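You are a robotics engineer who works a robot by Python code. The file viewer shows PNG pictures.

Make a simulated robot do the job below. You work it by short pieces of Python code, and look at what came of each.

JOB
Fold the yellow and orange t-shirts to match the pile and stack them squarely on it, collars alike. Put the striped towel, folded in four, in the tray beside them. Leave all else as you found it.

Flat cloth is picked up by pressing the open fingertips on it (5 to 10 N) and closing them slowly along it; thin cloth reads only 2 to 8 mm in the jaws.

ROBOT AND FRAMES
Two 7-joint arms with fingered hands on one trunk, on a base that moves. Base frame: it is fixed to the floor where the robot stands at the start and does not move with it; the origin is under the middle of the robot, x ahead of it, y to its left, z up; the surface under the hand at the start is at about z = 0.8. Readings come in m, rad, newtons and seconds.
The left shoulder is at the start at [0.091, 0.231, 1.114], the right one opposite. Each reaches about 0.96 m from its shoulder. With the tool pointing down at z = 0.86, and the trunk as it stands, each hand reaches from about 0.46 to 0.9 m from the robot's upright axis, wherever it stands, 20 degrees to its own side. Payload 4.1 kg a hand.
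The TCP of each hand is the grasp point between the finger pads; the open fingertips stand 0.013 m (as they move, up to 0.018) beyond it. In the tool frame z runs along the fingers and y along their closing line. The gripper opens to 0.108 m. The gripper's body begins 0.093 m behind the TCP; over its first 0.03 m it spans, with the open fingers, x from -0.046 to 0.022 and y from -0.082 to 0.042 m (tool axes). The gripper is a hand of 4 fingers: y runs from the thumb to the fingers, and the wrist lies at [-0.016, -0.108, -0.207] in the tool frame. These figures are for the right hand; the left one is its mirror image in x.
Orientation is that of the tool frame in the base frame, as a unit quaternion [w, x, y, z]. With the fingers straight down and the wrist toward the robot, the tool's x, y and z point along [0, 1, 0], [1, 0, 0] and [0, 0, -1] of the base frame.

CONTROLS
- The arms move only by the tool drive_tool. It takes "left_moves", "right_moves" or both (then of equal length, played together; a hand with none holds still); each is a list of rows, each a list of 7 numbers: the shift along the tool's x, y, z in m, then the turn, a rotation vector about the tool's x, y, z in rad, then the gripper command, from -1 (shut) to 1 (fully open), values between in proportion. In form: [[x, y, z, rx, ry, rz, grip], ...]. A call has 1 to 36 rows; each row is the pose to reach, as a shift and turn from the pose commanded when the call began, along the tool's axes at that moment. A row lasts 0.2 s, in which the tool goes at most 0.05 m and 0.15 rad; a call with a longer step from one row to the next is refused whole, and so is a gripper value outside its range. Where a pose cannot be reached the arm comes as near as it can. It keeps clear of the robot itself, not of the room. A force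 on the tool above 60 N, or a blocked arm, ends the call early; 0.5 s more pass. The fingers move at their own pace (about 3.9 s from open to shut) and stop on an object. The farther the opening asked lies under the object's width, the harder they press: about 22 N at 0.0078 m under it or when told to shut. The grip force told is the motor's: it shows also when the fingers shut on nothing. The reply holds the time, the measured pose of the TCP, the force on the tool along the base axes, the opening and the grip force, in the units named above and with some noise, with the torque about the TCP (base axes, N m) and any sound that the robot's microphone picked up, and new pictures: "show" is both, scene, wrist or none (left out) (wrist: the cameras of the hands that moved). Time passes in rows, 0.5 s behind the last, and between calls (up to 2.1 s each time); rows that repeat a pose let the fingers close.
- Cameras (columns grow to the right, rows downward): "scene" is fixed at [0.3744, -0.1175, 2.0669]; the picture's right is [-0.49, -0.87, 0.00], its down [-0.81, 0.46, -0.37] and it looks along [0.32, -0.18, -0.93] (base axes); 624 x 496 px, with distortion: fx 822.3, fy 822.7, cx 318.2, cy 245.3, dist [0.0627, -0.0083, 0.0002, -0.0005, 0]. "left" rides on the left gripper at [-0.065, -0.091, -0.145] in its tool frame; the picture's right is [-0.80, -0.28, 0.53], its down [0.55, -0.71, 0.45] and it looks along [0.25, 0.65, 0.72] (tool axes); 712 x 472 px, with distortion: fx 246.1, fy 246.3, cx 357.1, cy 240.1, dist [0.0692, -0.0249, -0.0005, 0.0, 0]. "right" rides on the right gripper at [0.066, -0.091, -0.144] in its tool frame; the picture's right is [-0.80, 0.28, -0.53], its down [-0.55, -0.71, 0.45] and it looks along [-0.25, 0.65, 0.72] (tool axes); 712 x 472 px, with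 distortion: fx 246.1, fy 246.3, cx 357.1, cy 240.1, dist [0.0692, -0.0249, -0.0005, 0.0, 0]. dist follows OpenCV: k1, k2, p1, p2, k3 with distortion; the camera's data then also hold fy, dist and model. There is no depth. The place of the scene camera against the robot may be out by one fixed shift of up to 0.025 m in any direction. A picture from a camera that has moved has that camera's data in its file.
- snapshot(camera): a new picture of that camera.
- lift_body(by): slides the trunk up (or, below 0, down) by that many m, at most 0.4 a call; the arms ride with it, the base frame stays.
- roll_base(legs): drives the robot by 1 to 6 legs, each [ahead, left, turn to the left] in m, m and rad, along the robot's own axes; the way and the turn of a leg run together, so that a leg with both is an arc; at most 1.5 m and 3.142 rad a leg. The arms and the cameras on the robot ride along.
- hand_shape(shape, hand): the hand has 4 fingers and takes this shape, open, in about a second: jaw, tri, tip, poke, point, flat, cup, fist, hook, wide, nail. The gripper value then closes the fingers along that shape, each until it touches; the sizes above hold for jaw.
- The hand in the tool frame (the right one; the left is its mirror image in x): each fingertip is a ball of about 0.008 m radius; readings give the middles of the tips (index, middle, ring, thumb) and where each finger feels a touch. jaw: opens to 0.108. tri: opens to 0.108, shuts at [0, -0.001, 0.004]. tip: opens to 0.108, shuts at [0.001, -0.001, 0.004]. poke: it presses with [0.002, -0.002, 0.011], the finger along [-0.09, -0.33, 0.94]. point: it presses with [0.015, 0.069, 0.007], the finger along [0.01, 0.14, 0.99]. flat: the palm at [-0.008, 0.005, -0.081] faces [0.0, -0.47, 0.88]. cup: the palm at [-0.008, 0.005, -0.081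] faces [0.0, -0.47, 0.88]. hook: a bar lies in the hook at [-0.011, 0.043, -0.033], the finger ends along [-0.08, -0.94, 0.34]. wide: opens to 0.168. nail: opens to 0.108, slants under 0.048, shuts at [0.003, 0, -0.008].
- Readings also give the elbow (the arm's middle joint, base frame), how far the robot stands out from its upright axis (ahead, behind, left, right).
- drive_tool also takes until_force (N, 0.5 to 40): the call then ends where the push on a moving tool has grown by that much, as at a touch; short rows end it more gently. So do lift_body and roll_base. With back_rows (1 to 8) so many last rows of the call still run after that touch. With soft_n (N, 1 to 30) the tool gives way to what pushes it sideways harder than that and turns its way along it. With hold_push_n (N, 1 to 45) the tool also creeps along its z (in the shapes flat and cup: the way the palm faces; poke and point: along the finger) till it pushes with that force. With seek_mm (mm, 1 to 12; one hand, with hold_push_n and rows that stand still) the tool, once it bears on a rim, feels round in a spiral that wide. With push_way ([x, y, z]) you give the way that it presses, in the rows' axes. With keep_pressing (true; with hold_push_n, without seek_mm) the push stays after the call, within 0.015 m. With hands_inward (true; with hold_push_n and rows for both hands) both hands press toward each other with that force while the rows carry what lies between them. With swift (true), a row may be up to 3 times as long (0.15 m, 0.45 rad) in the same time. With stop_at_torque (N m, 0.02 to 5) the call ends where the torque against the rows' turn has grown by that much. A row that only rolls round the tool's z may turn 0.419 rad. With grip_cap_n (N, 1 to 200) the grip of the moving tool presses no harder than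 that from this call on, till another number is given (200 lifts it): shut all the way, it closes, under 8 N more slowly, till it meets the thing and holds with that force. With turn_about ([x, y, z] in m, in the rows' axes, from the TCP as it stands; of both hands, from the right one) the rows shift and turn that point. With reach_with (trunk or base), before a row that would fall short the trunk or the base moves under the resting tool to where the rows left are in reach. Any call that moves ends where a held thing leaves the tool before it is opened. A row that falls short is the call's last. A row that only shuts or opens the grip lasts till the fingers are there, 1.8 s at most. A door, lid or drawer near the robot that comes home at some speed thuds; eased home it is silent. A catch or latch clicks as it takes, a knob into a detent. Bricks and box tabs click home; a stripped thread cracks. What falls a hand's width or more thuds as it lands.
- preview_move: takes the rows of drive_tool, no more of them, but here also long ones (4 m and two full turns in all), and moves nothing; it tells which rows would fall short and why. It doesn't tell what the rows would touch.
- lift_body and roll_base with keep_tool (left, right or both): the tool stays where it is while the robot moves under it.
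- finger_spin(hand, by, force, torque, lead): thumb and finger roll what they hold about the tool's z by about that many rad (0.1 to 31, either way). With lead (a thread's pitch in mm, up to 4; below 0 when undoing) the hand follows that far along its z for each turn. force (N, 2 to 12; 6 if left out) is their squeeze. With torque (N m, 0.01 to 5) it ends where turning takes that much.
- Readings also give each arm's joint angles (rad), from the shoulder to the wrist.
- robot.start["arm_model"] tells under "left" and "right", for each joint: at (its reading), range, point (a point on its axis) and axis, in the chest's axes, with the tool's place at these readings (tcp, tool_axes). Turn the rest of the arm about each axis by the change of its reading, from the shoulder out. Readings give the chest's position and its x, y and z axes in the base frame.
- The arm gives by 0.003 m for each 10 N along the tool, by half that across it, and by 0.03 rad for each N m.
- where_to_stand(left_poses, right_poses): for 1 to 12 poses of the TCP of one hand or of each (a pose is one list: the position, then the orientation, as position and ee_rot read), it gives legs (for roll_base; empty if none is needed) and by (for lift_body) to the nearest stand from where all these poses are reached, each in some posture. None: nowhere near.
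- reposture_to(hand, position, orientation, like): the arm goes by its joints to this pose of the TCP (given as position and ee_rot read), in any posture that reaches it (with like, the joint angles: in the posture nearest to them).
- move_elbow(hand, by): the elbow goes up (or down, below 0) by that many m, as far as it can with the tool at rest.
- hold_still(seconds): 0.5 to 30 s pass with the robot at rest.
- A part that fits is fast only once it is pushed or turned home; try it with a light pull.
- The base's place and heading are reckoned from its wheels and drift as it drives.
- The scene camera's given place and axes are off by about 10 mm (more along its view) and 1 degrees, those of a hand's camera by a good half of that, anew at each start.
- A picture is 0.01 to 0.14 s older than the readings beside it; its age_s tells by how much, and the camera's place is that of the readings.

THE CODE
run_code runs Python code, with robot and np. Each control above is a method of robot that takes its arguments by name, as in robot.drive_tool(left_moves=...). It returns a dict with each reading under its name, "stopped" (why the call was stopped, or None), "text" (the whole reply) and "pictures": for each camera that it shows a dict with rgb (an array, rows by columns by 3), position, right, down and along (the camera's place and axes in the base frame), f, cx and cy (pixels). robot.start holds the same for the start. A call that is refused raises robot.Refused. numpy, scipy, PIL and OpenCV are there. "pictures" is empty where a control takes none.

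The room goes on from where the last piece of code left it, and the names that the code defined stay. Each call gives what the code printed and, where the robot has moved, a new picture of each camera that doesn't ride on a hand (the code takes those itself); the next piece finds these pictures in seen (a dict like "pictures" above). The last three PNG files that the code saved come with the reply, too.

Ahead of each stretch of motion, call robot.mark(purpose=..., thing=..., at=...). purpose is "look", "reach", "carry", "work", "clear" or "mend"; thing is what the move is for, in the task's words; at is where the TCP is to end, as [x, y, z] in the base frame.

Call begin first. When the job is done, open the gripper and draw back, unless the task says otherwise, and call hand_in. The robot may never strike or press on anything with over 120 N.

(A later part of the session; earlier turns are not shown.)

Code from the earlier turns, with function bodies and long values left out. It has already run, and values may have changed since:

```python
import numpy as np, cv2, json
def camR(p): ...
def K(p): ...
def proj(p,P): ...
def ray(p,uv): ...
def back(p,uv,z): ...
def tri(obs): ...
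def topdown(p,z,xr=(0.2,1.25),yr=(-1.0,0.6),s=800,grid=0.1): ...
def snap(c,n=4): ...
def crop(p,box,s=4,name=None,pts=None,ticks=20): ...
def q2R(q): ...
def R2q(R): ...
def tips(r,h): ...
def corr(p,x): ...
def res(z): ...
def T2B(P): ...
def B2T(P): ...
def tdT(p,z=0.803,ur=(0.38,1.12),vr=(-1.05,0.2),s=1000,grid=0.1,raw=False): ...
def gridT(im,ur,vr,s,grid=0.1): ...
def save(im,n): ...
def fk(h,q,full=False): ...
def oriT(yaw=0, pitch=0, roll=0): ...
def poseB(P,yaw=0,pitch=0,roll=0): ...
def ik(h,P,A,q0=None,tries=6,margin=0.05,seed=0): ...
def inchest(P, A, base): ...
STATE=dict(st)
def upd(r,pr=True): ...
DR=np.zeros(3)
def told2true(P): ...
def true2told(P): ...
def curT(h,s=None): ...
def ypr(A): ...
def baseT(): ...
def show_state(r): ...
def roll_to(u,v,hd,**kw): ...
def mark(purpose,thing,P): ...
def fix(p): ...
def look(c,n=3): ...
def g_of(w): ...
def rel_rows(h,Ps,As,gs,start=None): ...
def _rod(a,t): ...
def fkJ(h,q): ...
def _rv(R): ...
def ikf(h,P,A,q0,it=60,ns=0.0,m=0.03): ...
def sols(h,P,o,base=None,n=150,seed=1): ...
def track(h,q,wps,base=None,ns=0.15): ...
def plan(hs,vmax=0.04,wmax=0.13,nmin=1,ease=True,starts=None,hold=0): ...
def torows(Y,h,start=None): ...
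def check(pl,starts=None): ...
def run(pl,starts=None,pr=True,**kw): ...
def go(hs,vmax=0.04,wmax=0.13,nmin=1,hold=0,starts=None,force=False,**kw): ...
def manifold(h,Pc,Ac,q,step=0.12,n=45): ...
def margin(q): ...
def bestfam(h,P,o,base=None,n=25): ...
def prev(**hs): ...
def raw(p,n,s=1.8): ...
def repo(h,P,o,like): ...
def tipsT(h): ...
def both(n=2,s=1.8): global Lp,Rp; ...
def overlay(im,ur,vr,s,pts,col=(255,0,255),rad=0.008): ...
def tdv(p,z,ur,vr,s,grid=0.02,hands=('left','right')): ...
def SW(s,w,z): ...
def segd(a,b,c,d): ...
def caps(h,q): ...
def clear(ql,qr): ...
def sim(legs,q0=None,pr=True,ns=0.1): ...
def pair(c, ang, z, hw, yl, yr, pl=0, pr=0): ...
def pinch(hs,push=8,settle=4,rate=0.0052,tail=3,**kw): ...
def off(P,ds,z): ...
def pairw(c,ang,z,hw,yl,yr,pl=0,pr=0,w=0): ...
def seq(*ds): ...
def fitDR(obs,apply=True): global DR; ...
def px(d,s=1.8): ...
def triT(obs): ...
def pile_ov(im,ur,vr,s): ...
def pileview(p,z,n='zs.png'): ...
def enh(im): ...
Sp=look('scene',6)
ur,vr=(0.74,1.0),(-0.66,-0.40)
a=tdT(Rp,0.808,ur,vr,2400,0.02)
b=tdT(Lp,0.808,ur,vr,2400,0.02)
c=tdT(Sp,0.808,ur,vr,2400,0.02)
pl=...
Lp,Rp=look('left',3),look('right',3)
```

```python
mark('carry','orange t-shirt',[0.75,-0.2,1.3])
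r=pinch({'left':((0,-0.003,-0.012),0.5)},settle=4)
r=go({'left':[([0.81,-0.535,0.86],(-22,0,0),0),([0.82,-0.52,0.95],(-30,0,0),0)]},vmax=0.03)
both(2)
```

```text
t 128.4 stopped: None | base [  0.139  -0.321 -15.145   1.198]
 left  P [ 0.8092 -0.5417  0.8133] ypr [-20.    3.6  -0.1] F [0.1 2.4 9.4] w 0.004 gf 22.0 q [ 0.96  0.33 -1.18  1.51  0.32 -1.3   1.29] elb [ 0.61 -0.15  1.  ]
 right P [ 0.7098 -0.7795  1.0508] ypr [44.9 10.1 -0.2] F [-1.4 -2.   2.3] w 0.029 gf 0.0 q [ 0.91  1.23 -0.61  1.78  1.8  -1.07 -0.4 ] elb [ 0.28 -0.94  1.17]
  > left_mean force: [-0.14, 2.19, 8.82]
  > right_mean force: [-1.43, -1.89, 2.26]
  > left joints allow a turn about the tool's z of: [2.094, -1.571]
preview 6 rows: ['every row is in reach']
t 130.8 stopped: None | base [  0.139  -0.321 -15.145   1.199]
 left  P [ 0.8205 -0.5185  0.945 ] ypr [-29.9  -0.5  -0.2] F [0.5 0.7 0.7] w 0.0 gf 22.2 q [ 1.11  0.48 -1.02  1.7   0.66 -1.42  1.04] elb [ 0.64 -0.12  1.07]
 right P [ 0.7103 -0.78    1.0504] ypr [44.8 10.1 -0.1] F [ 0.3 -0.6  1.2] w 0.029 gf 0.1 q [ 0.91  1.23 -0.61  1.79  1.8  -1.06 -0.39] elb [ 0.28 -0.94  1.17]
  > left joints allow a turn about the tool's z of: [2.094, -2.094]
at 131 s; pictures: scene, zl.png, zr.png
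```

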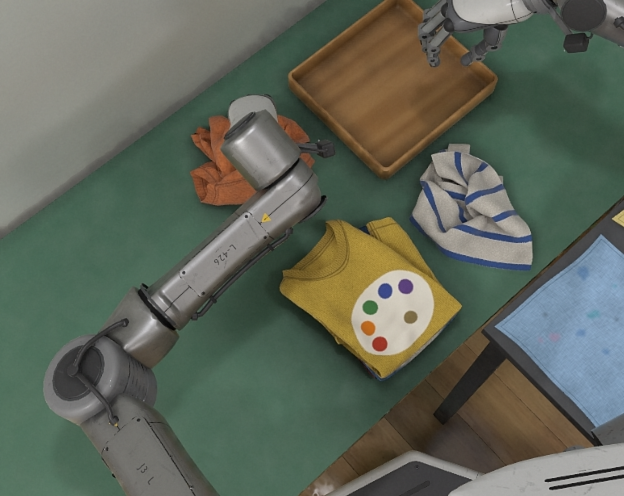

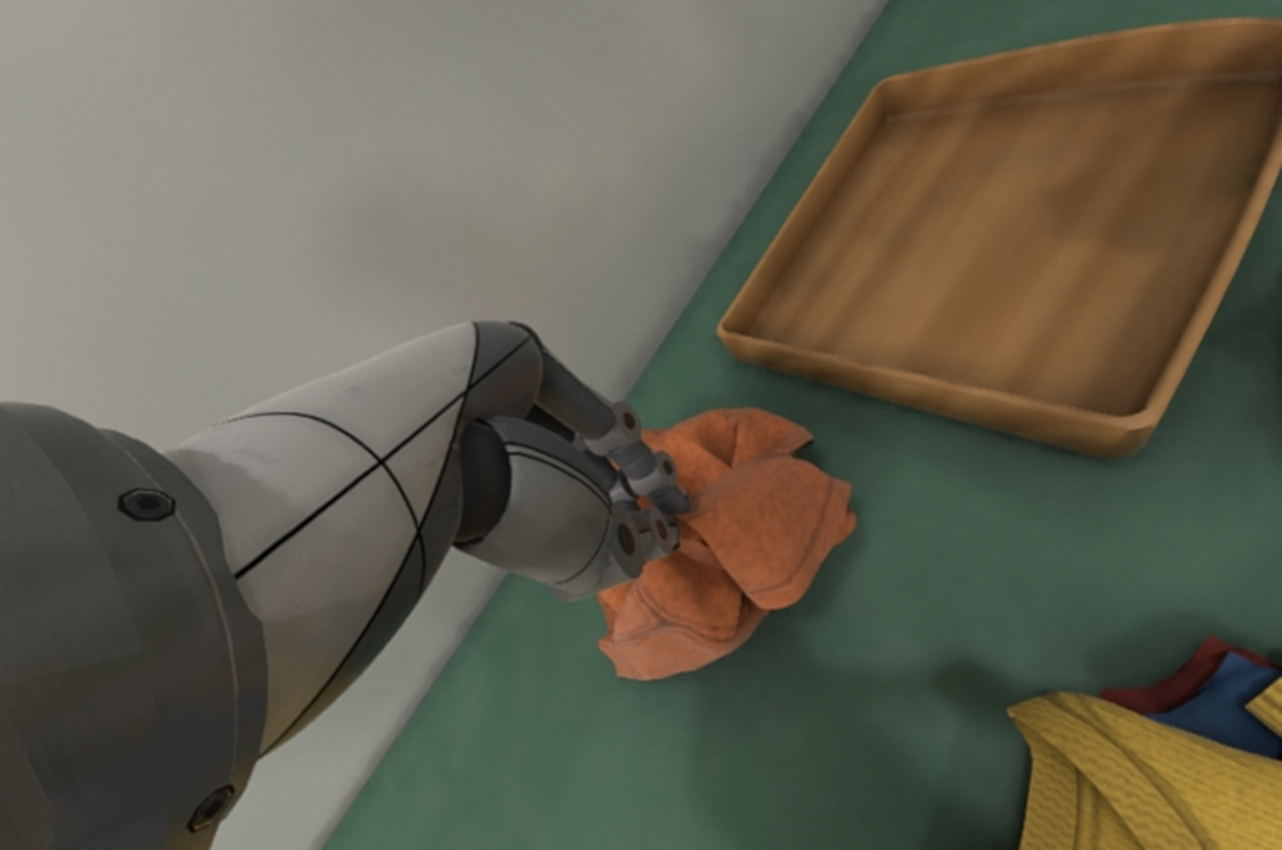

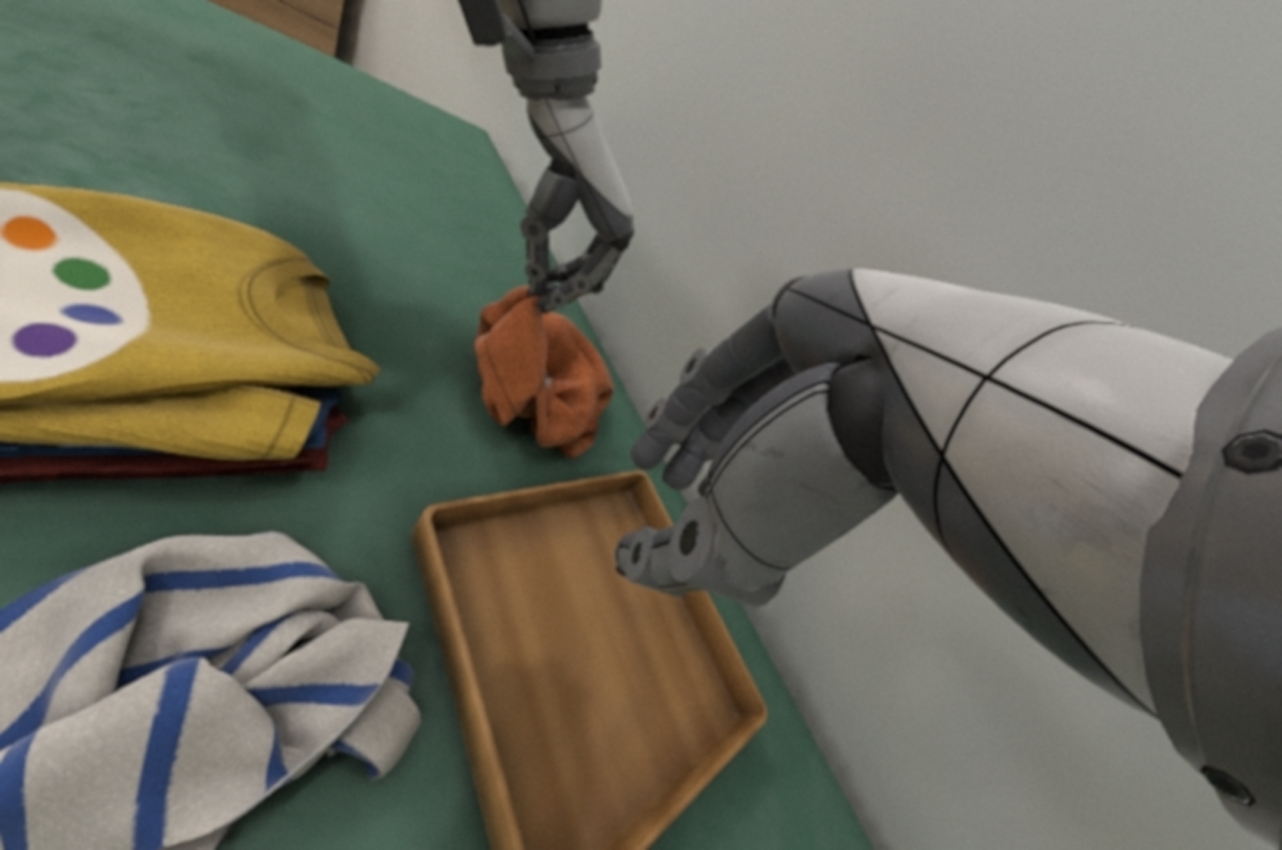

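```python
r=go({'left':[([0.80,-0.50,1.15],(-60,10,0),0)],'right':[([0.66,-0.80,1.0],(50,20,0),0.03)]},vmax=0.04)
r=upd(robot.lift_body(by=0.21))
r=roll_to(0.12,-0.12,0)
Lp,Rp=look('left',1),look('right',1); raw(Lp,'zl.png'); raw(Rp,'zr.png')
```

```text
preview 6 rows: ['every row is in reach']
t 132.5 stopped: None | base [  0.139  -0.321 -15.145   1.199]
 left  P [ 0.7998 -0.5002  1.1504] ypr [-60.1   9.9   0.2] F [-0.9 -0.6 -0.5] w 0.0 gf 22.0 q [ 1.28  0.69 -0.77  1.88  1.11 -1.31  0.56] elb [ 0.67 -0.07  1.17]
 right P [ 0.6605 -0.8005  1.0001] ypr [50.1 19.9 -0. ] F [-1.7 -0.5  2.3] w 0.029 gf 0.1 q [ 0.62  1.29 -0.45  1.8   2.05 -0.95 -0.75] elb [ 0.21 -0.95  1.14]
  > left joints allow a turn about the tool's z of: [2.094, -3.142]
  > right joints allow a turn about the tool's z of: [3.142, -2.618]
t 135.7 stopped: None | base [  0.139  -0.321 -15.145   1.408]
 left  P [ 0.8004 -0.5009  1.3592] ypr [-59.9   9.8   0.1] F [-0.2  0.3 -1. ] w 0.0 gf 21.9 q [ 1.28  0.69 -0.77  1.88  1.11 -1.31  0.56] elb [ 0.67 -0.07  1.38]
 right P [ 0.6604 -0.8006  1.2094] ypr [50.  19.8 -0. ] F [-0.7 -0.4  0.7] w 0.029 gf 0.0 q [ 0.62  1.3  -0.46  1.81  2.05 -0.95 -0.75] elb [ 0.21 -0.95  1.35]
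t 138.0 stopped: None | base [ 0.124 -0.115 -0.248  1.408]
 left  P [ 0.8037 -0.1209  1.36  ] ypr [-45.    9.9   0.1] F [-0.7  1.1 -2.3] w 0.0 gf 22.3 q [ 1.29  0.69 -0.77  1.88  1.12 -1.31  0.56] elb [0.56 0.26 1.38]
 right P [ 0.7459 -0.4469  1.2105] ypr [65.  19.8  0.1] F [-0.5 -0.8  0.7] w 0.029 gf 0.0 q [ 0.62  1.3  -0.45  1.81  2.05 -0.95 -0.75] elb [ 0.35 -0.7   1.35]
at 138 s; pictures: scene, zl.png, zr.png
```

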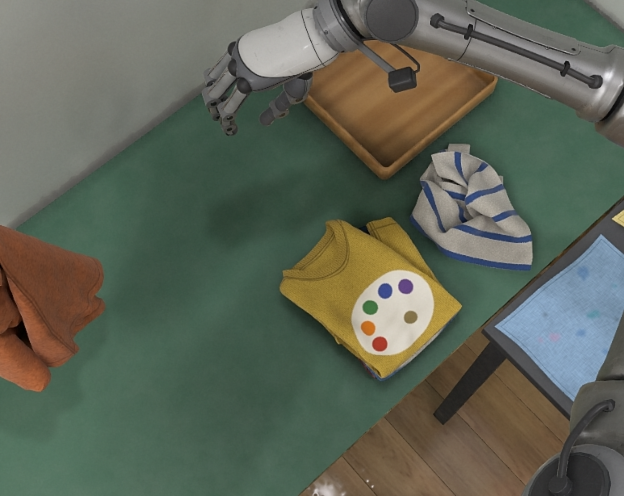

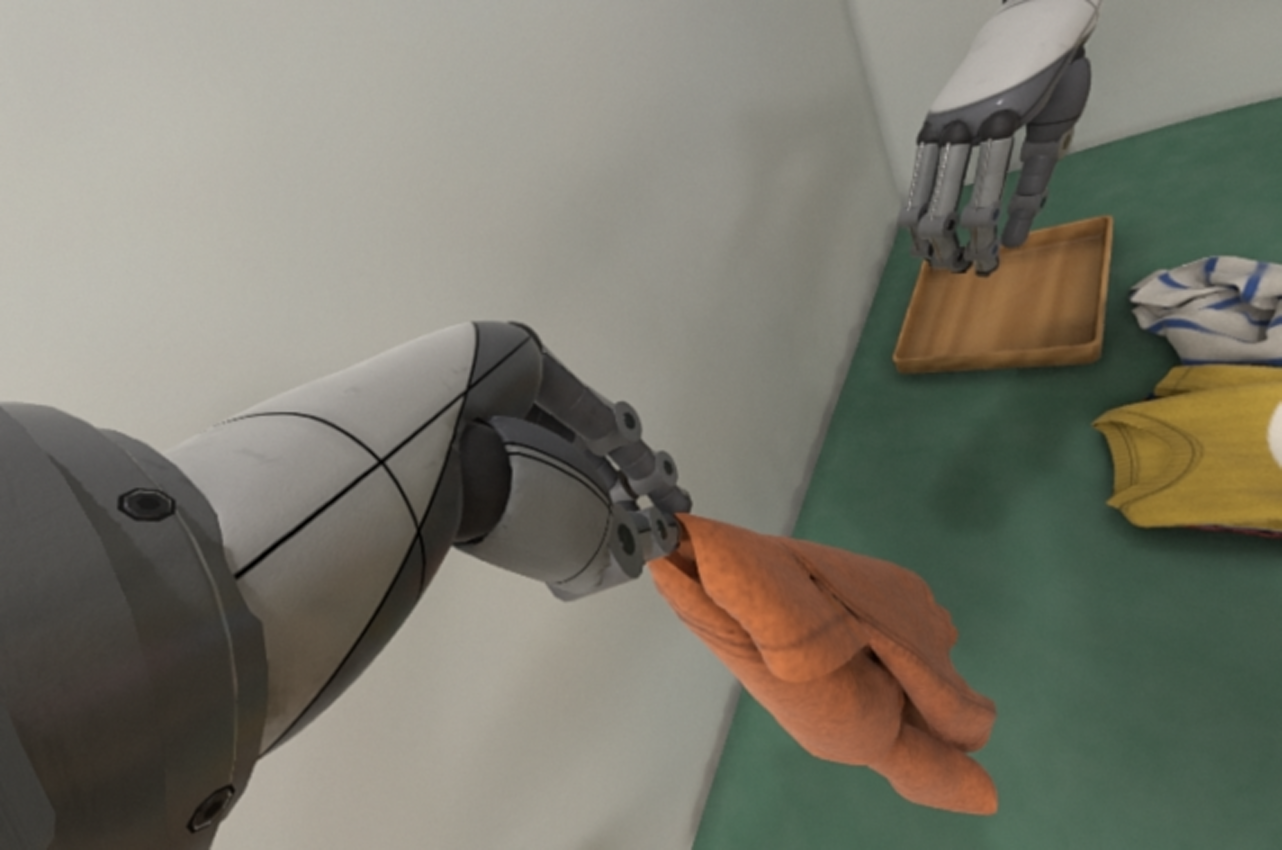

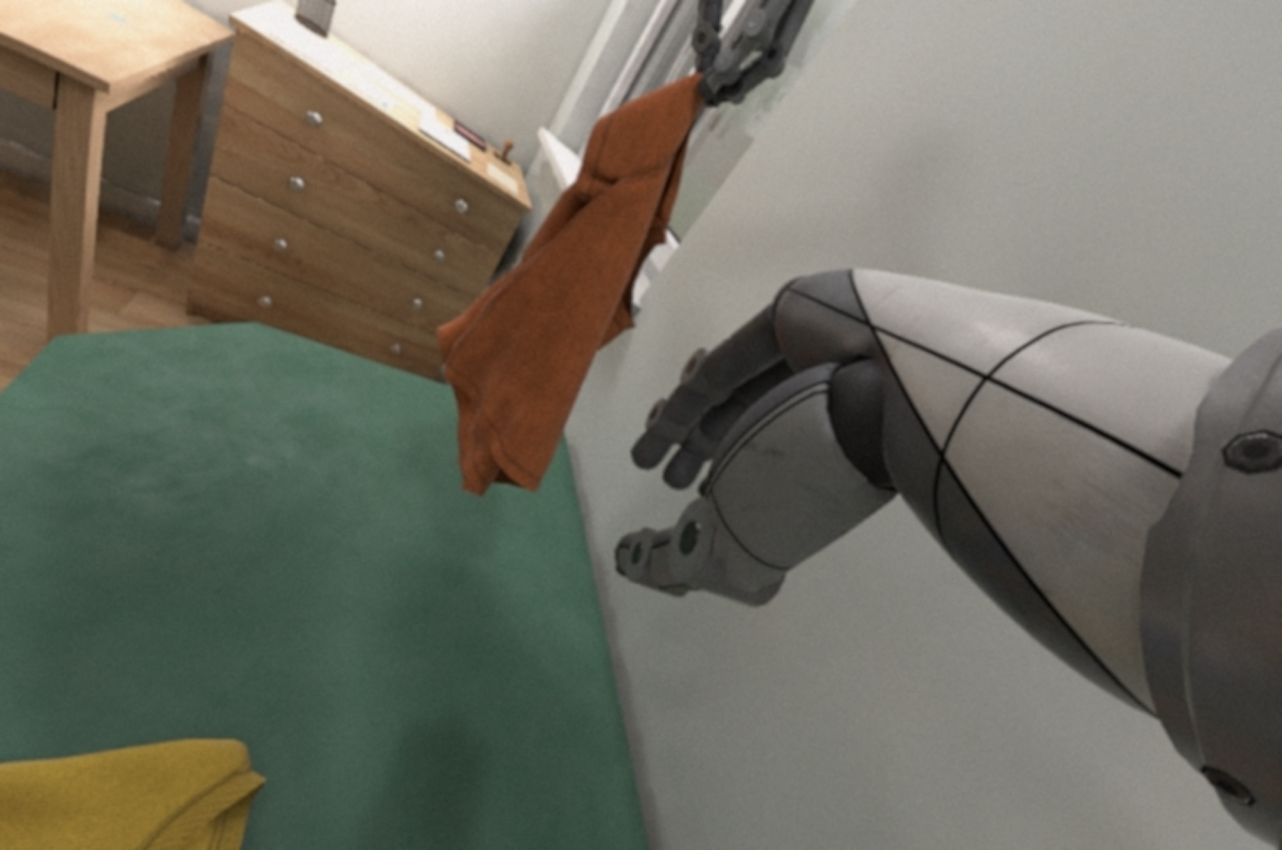

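```python
mark('carry','orange t-shirt',[0.66,-0.12,1.36])
r=go({'left':[([0.68,-0.12,1.36],(-135,0,0),0)],'right':[([0.76,-0.42,1.13],(75,25,0),0.04)]},vmax=0.03,wmax=0.12)
r=upd(robot.hold_still(seconds=1.5),False)
Lp,Rp,Sp=look('left',1),look('right',1),look('scene',1); raw(Lp,'zl.png'); raw(Rp,'zr.png')
```

```text
preview 15 rows: ['every row is in reach']
t 142.5 stopped: None | base [ 0.124 -0.115 -0.248  1.409]
 left  P [ 0.6796 -0.1206  1.3598] ypr [-135.    -0.1   -0.1] F [-0.9  1.1 -1.4] w 0.0 gf 21.5 q [ 1.43  0.58 -0.68  1.59  2.1  -1.77 -0.88] elb [0.58 0.21 1.43]
 right P [ 0.7595 -0.4209  1.1301] ypr [74.8 24.7 -0.1] F [-2.2  0.1  1.6] w 0.0389 gf 0.0 q [ 0.61  1.09 -0.46  1.6   2.11 -1.08 -1.06] elb [ 0.38 -0.67  1.29]
  > left joints allow a turn about the tool's z of: [1.92, -4.363]
  > right joints allow a turn about the tool's z of: [0.698, -2.269]
at 144 s; pictures: scene, zl.png, zr.png
```

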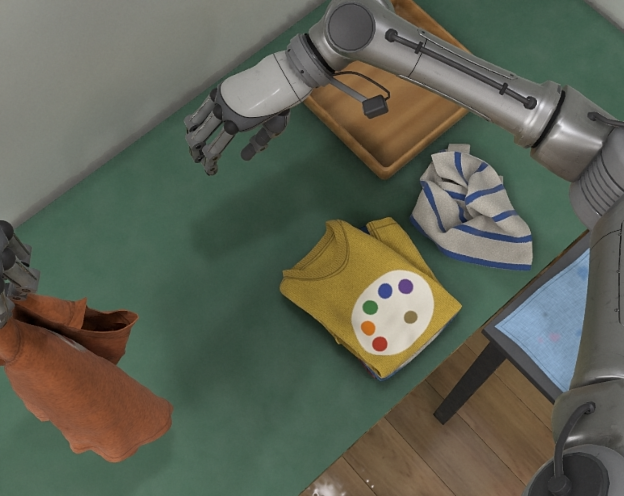

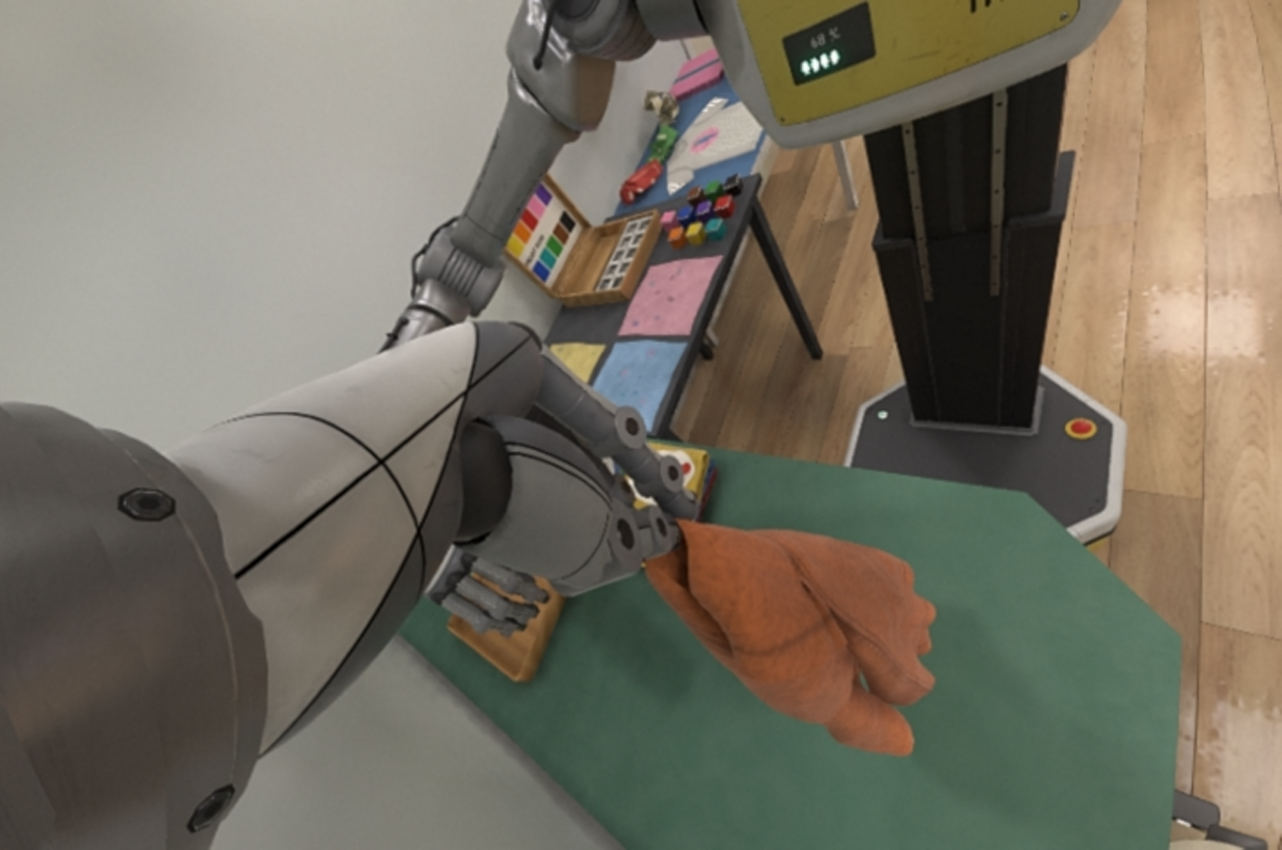

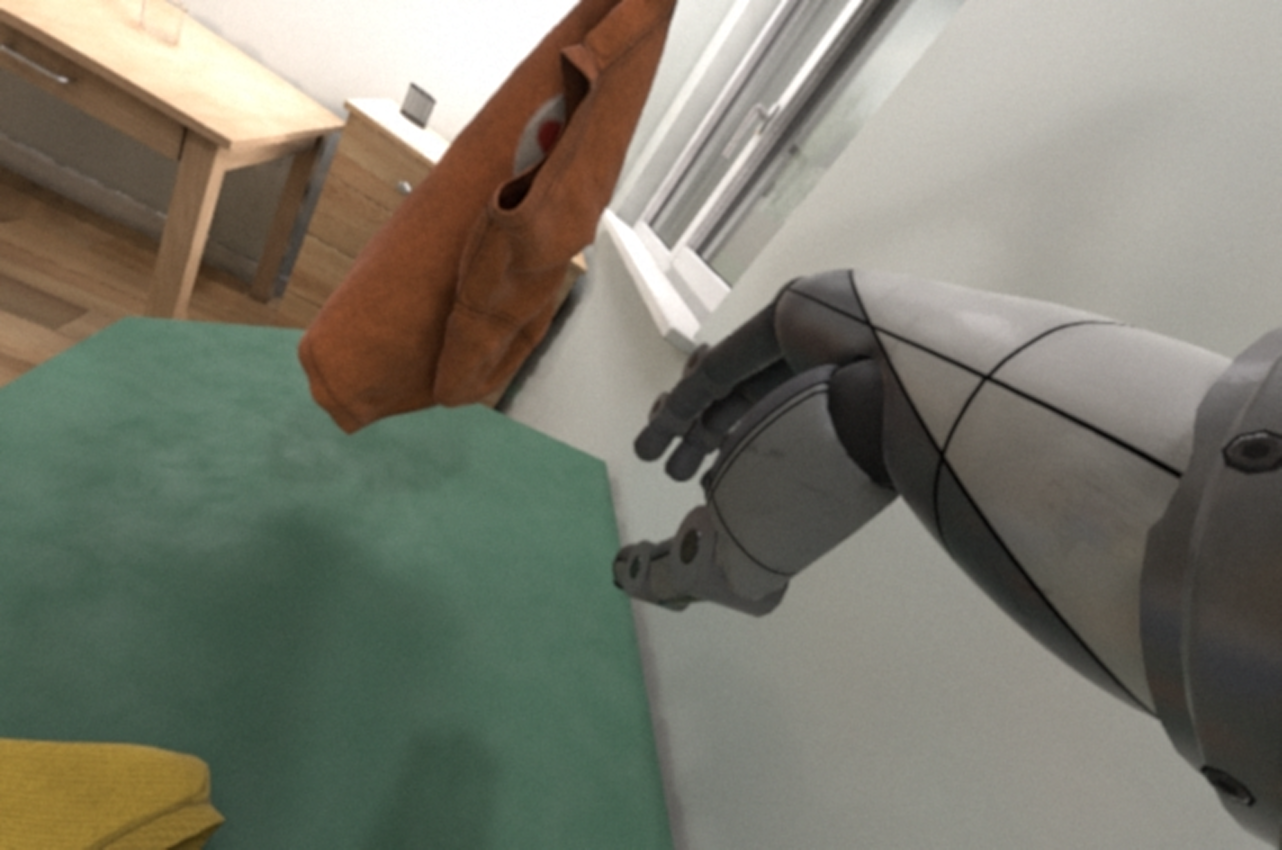

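```python
Rp,Sp=look('right',5),look('scene',5); Lp=look('left',3)
save(enh(crop(Rp,(155,0,385,250),4)),'z1.png'); save(enh(crop(Sp,(0,270,190,470),5)),'z2.png')
```

```text
at 146 s; pictures: z1.png, z2.png
```

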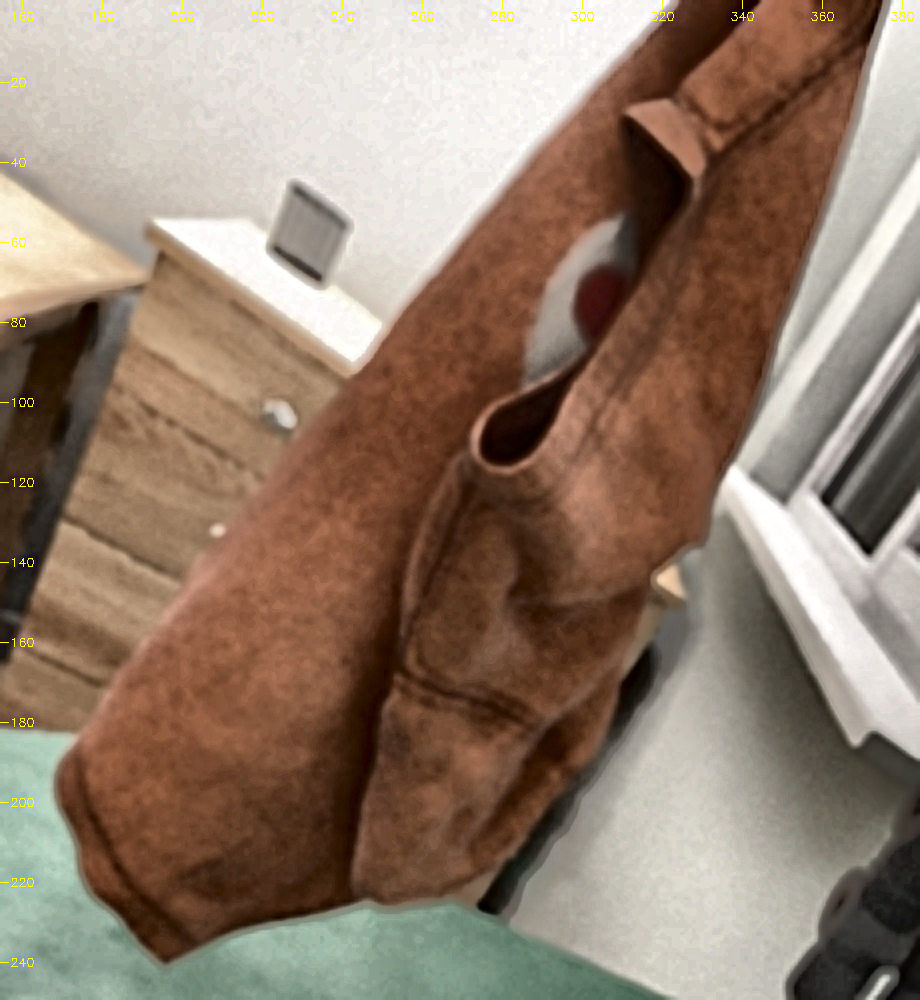

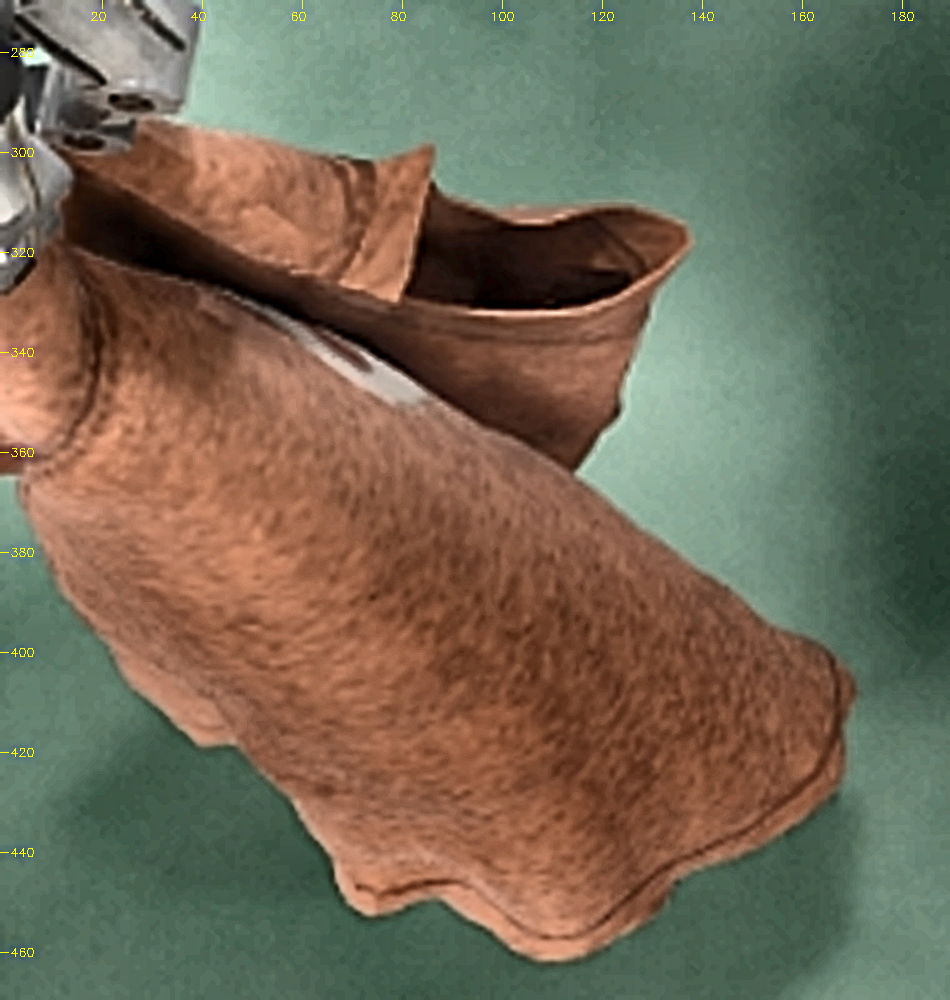

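```python
both(3); Sp=look('scene',3); raw(Sp,'zs.png',1.8)
for h in ('left','right'):
    P,A=curT(h); print(h,P.round(3),np.round(ypr(A),1),STATE[h+'_joints'] if h+'_joints' in STATE else None)
print([k for k in STATE]); print(baseT(),DR)
```

```text
left [ 0.68  -0.121  1.36 ] [-135.    -0.1   -0.1] None
right [ 0.76  -0.421  1.13 ] [74.8 24.7 -0.1] None
['stopped', 'text', 't', 'left_position', 'left_ee_rot', 'left_ft_force', 'left_wrist_torque', 'left_gripper_width', 'left_finger_force', 'left_shape', 'left_fingertips', 'left_joint angles', 'left_elbow', 'right_position', 'right_ee_rot', 'right_ft_force', 'right_wrist_torque', 'right_gripper_width', 'right_finger_force', 'right_shape', 'right_fingertips', 'right_joint angles', 'right_elbow', 'trunk travel left (down, up)', 'robot x, y, heading', 'stands out', 'chest position', 'chest axes', 'arm_model', "left joints allow a turn about the tool's z of", "right joints allow a turn about the tool's z of", 'left_mean force', 'right_mean force', 'left_touch']
[ 0.1238 -0.1149 -0.2479  1.4089] [ 0.0037 -0.0007 -0.0022]
at 146 s; pictures: zl.png, zr.png, zs.png
```

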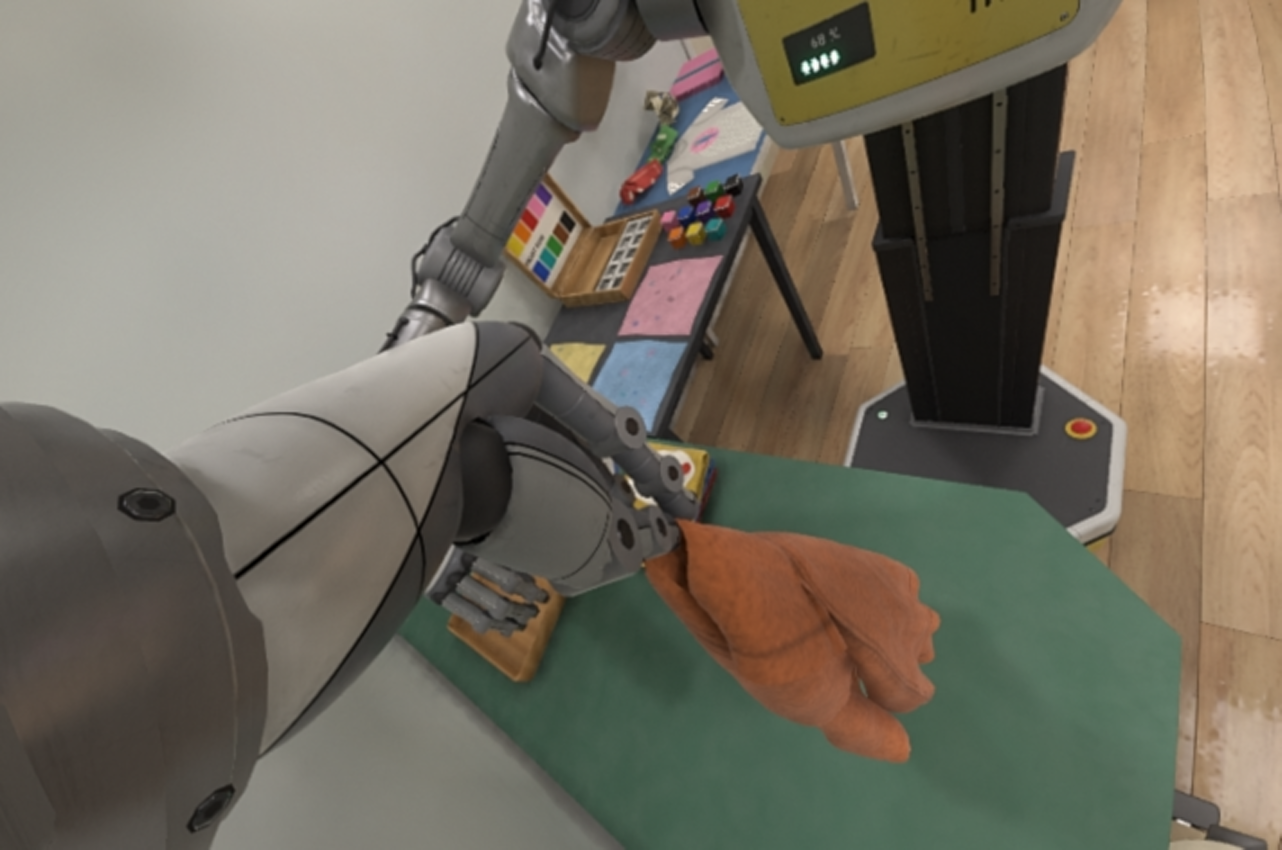

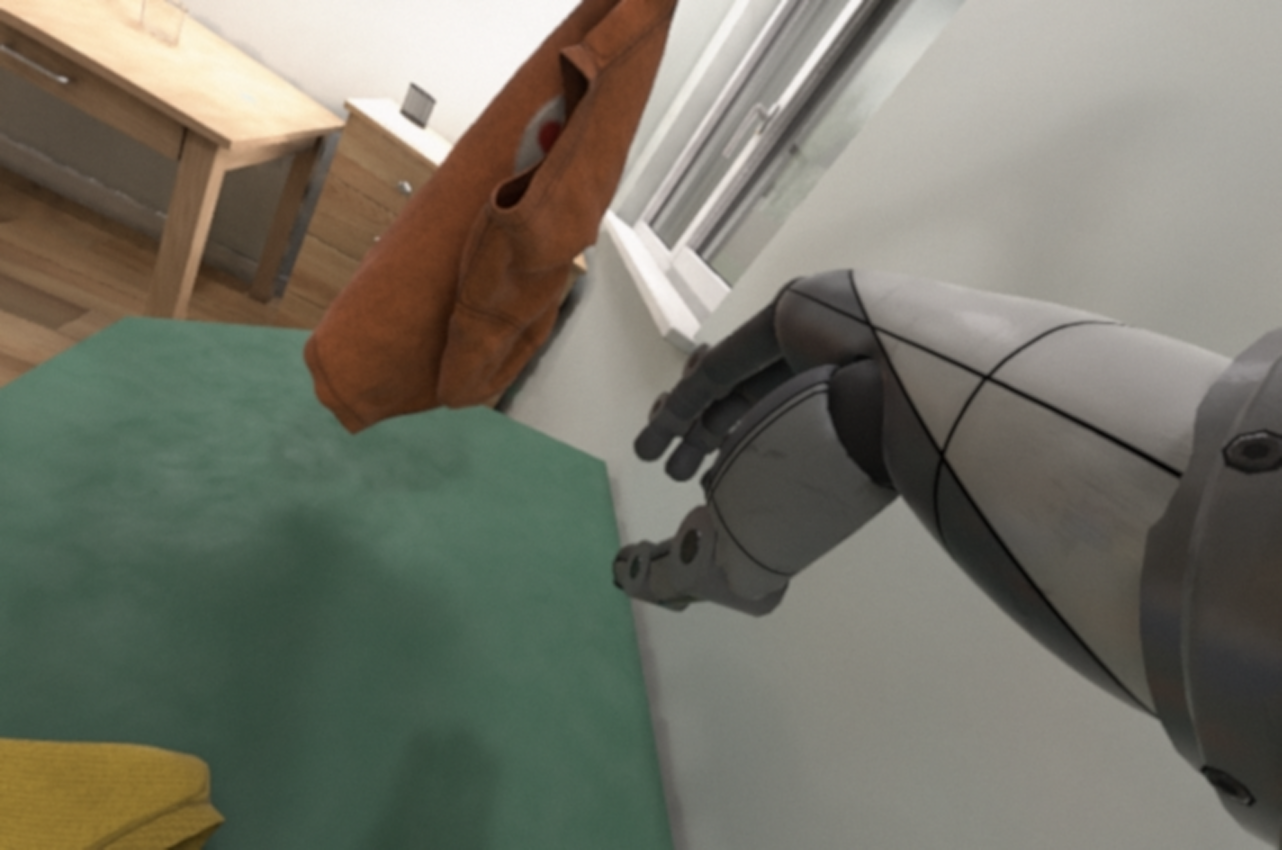

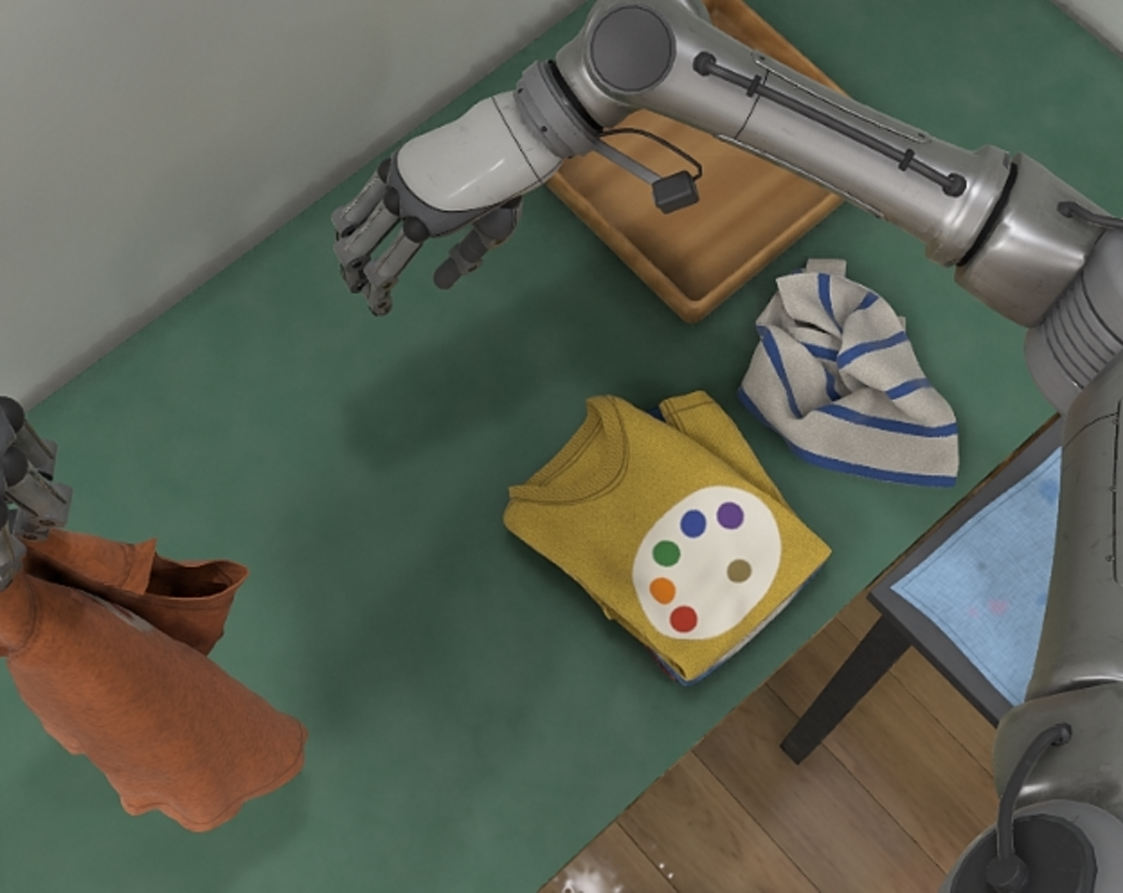

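```python
crop(Rp,(160,0,400,250),4,'c1.png'); crop(Sp,(0,270,190,470),5,'c2.png')
print(triT([(Rp,(277,113)),(Sp,(137,318))]))
print(triT([(Rp,(329,42)),(Sp,(86,299))]))
print(triT([(Rp,(255,168)),(Sp,(123,352))]))
print(B2T(Rp['position']),B2T(Sp['position']),B2T(Lp['position']))
print(STATE['left_joint angles'],STATE['right_joint angles'])
```

```text
(array([ 0.6636, -0.2086,  1.1513]), array([0.0015, 0.0015]))
(array([ 0.679 , -0.1798,  1.2448]), array([0.0009, 0.0009]))
(array([ 0.6724, -0.1724,  1.062 ]), array([0.0007, 0.0007]))
[ 0.6591 -0.548   1.2168] [ 0.3318 -0.1847  2.0494] [ 0.6973 -0.0116  1.5117]
[1.429, 0.581, -0.682, 1.592, 2.101, -1.766, -0.878] [0.606, 1.089, -0.463, 1.6, 2.11, -1.075, -1.065]
at 146 s; pictures: c1.png, c2.png
```

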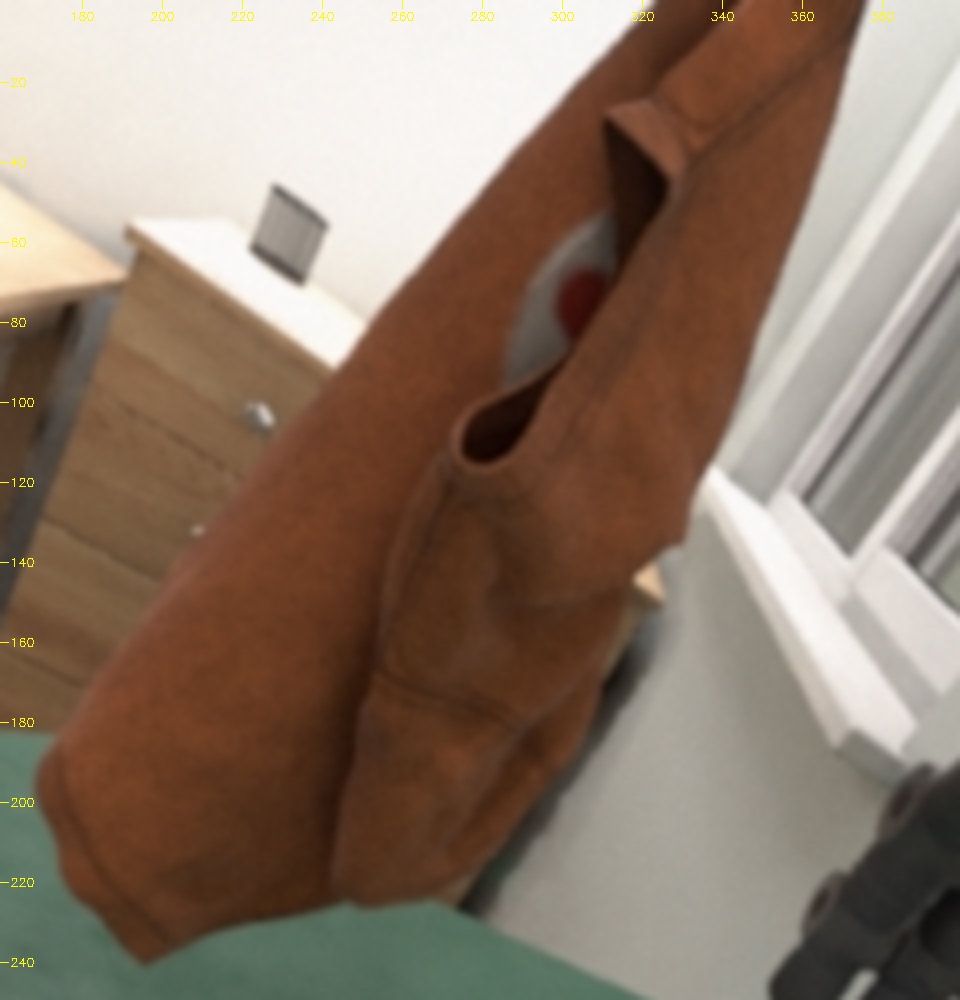

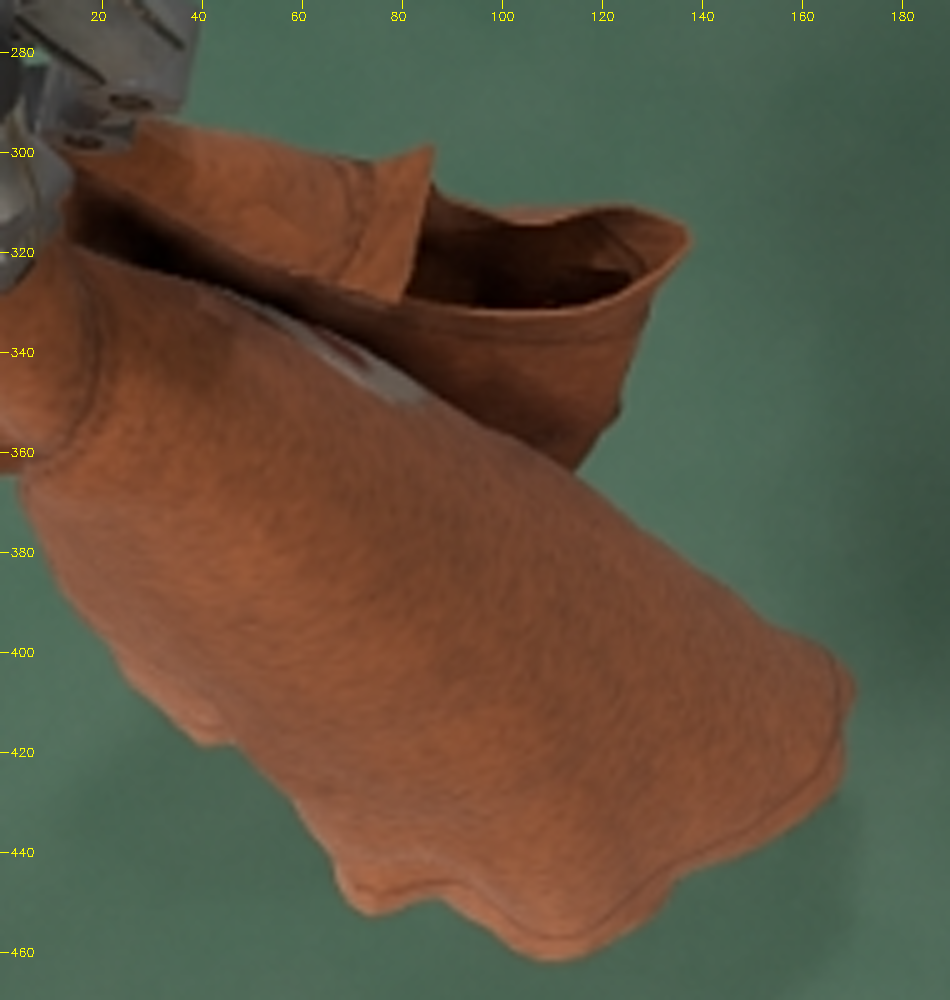

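```python
for a in [(168,196),(175,215),(195,240)]:
    for b in [(170,407),(166,428),(135,444),(110,461),(73,452)]:
        X,res=triT([(Rp,a),(Sp,b)])
        if res.max()<0.006: print(a,b,X,res)
def onu(p,uv,u):
    d=ray(p,np.array([uv],float))[0]; o=B2T(p['position']); d=B2T(p['position']+d)-o
    return (o+d*(u-o[0])/d[0])
def ond(p,uv,ax,val):
    d=ray(p,np.array([uv],float))[0]; o=B2T(p['position']); d=B2T(p['position']+d)-o
    return (o+d*(val-o[ax])/d[ax]).round(4)
for uv in [(277,113),(265,125),(257,145),(254,168),(249,180),(245,200),(243,220),(250,226),(270,224),(290,179),(305,180),(316,148),(330,135)]:
    print(uv,[ond(Rp,uv,1,v) for v in (-0.19,-0.16,-0.13)])
print(triT([(Lp,(378,289)),(Rp,(277,113))]))
```

```text
(168, 196) (170, 407) [ 0.6003 -0.1749  0.9621] [0.0057 0.0057]
(168, 196) (166, 428) [ 0.5914 -0.1523  0.9442] [0.0006 0.0006]
(175, 215) (170, 407) [ 0.612  -0.1732  0.9322] [0.0015 0.0015]
(175, 215) (166, 428) [ 0.6036 -0.15    0.912 ] [0.0041 0.0041]
(195, 240) (110, 461) [ 0.6434 -0.058   0.8014] [0.0009 0.0009]
(277, 113) [array([ 0.6654, -0.19  ,  1.1483]), array([ 0.6659, -0.16  ,  1.1425]), array([ 0.6664, -0.13  ,  1.1368])]
(265, 125) [array([ 0.6597, -0.19  ,  1.1273]), array([ 0.6597, -0.16  ,  1.1199]), array([ 0.6598, -0.13  ,  1.1124])]
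(257, 145) [array([ 0.6619, -0.19  ,  1.0993]), array([ 0.6621, -0.16  ,  1.0895]), array([ 0.6624, -0.13  ,  1.0796])]
(254, 168) [array([ 0.6713, -0.19  ,  1.0687]), array([ 0.6723, -0.16  ,  1.0563]), array([ 0.6733, -0.13  ,  1.0439])]
(249, 180) [array([ 0.6729, -0.19  ,  1.049 ]), array([ 0.6741, -0.16  ,  1.0349]), array([ 0.6752, -0.13  ,  1.0208])]
(245, 200) [array([ 0.6808, -0.19  ,  1.017 ]), array([ 0.6827, -0.16  ,  1.0002]), array([ 0.6845, -0.13  ,  0.9835])]
(243, 220) [array([ 0.692 , -0.19  ,  0.9834]), array([ 0.6948, -0.16  ,  0.9638]), array([ 0.6976, -0.13  ,  0.9443])]
(250, 226) [array([ 0.7051, -0.19  ,  0.9783]), array([ 0.7089, -0.16  ,  0.9584]), array([ 0.7128, -0.13  ,  0.9384])]
(270, 224) [array([ 0.7289, -0.19  ,  0.9972]), array([ 0.7348, -0.16  ,  0.9788]), array([ 0.7406, -0.13  ,  0.9604])]
(290, 179) [array([ 0.7185, -0.19  ,  1.0815]), array([ 0.7235, -0.16  ,  1.0701]), array([ 0.7284, -0.13  ,  1.0588])]
(305, 180) [array([ 0.7371, -0.19  ,  1.0921]), array([ 0.7436, -0.16  ,  1.0816]), array([ 0.7501, -0.13  ,  1.0712])]
(316, 148) [array([ 0.7262, -0.19  ,  1.1403]), array([ 0.7319, -0.16  ,  1.1339]), array([ 0.7375, -0.13  ,  1.1274])]
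(330, 135) [array([ 0.7328, -0.19  ,  1.1654]), array([ 0.7389, -0.16  ,  1.1611]), array([ 0.7451, -0.13  ,  1.1568])]
(array([ 0.6524, -0.2393,  1.1594]), array([0.0122, 0.0122]))
at 146 s; pictures: none, as the robot has not moved
```

```python
for a in [(251,175),(249,180),(247,190),(245,200),(244,210),(243,220)]:
    print(a,triT([(Rp,a),(Sp,(114,363))]),triT([(Rp,a),(Sp,(118,357))]))
print(STATE['arm_model']['right'] if isinstance(STATE['arm_model'],dict) else STATE['arm_model'])
```

```text
(251, 175) (array([ 0.674 , -0.1558,  1.0422]), array([0.0006, 0.0006])) (array([ 0.6745, -0.1641,  1.0463]), array([0.0015, 0.0015]))
(249, 180) (array([ 0.6758, -0.1556,  1.0335]), array([0.0017, 0.0017])) (array([ 0.6763, -0.1641,  1.0378]), array([0.0026, 0.0026]))
(247, 190) (array([ 0.6808, -0.1553,  1.0165]), array([0.0025, 0.0025])) (array([ 0.6812, -0.1638,  1.0212]), array([0.0033, 0.0033]))
(245, 200) (array([ 0.686 , -0.1549,  0.9986]), array([0.0033, 0.0033])) (array([ 0.6863, -0.1636,  1.0039]), array([0.0041, 0.0041]))
(244, 210) (array([ 0.6921, -0.1544,  0.9804]), array([0.0034, 0.0034])) (array([ 0.6923, -0.1632,  0.9861]), array([0.0043, 0.0043]))
(243, 220) (array([ 0.6986, -0.1538,  0.9612]), array([0.0035, 0.0035])) (array([ 0.6986, -0.1629,  0.9675]), array([0.0044, 0.0044]))
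{'at': [0.46443, 2.41676, -1.00967, 2.05757, -0.60284, 0.36076, 2.67402], 'range': [[-1.15192, 2.96706], [-0.40143, 2.56563], [-2.56563, 2.56563], [0.03491, 2.51327], [-2.86234, 2.86234], [-2.00713, 2.00713], [-3.00197, 3.00197]], 'point': [[0.0666, -0.1635, 0.0008], [0.0764, -0.2364, 0.0032], [0.0494, -0.3143, 0.0832], [0.0118, -0.513, 0.2619], [0.1034, -0.557, 0.2191], [0.3103, -0.535, 0.1126], [0.3436, -0.5351, 0.0688]], 'axis': [[-0.0009, -0.9548, 0.2974], [-0.8928, -0.1332, -0.4304], [-0.2347, -0.6779, 0.6967], [0.5512, 0.4975, 0.6698], [0.8174, -0.1613, -0.553], [0.3593, 0.8931, 0.2708], [0.6059, -0.0026, -0.7955]], 'slides': [False, False, False, False, False, False, False], 'tcp': [0.4196, -0.5194, -0.0939], 'tool_axes': [[0.0008, 1.0, -0.0026], [1.0, -0.0008, 0.0051], [0.0051, -0.0026, -1.0]]}
at 146 s; pictures: none, as the robot has not moved
```

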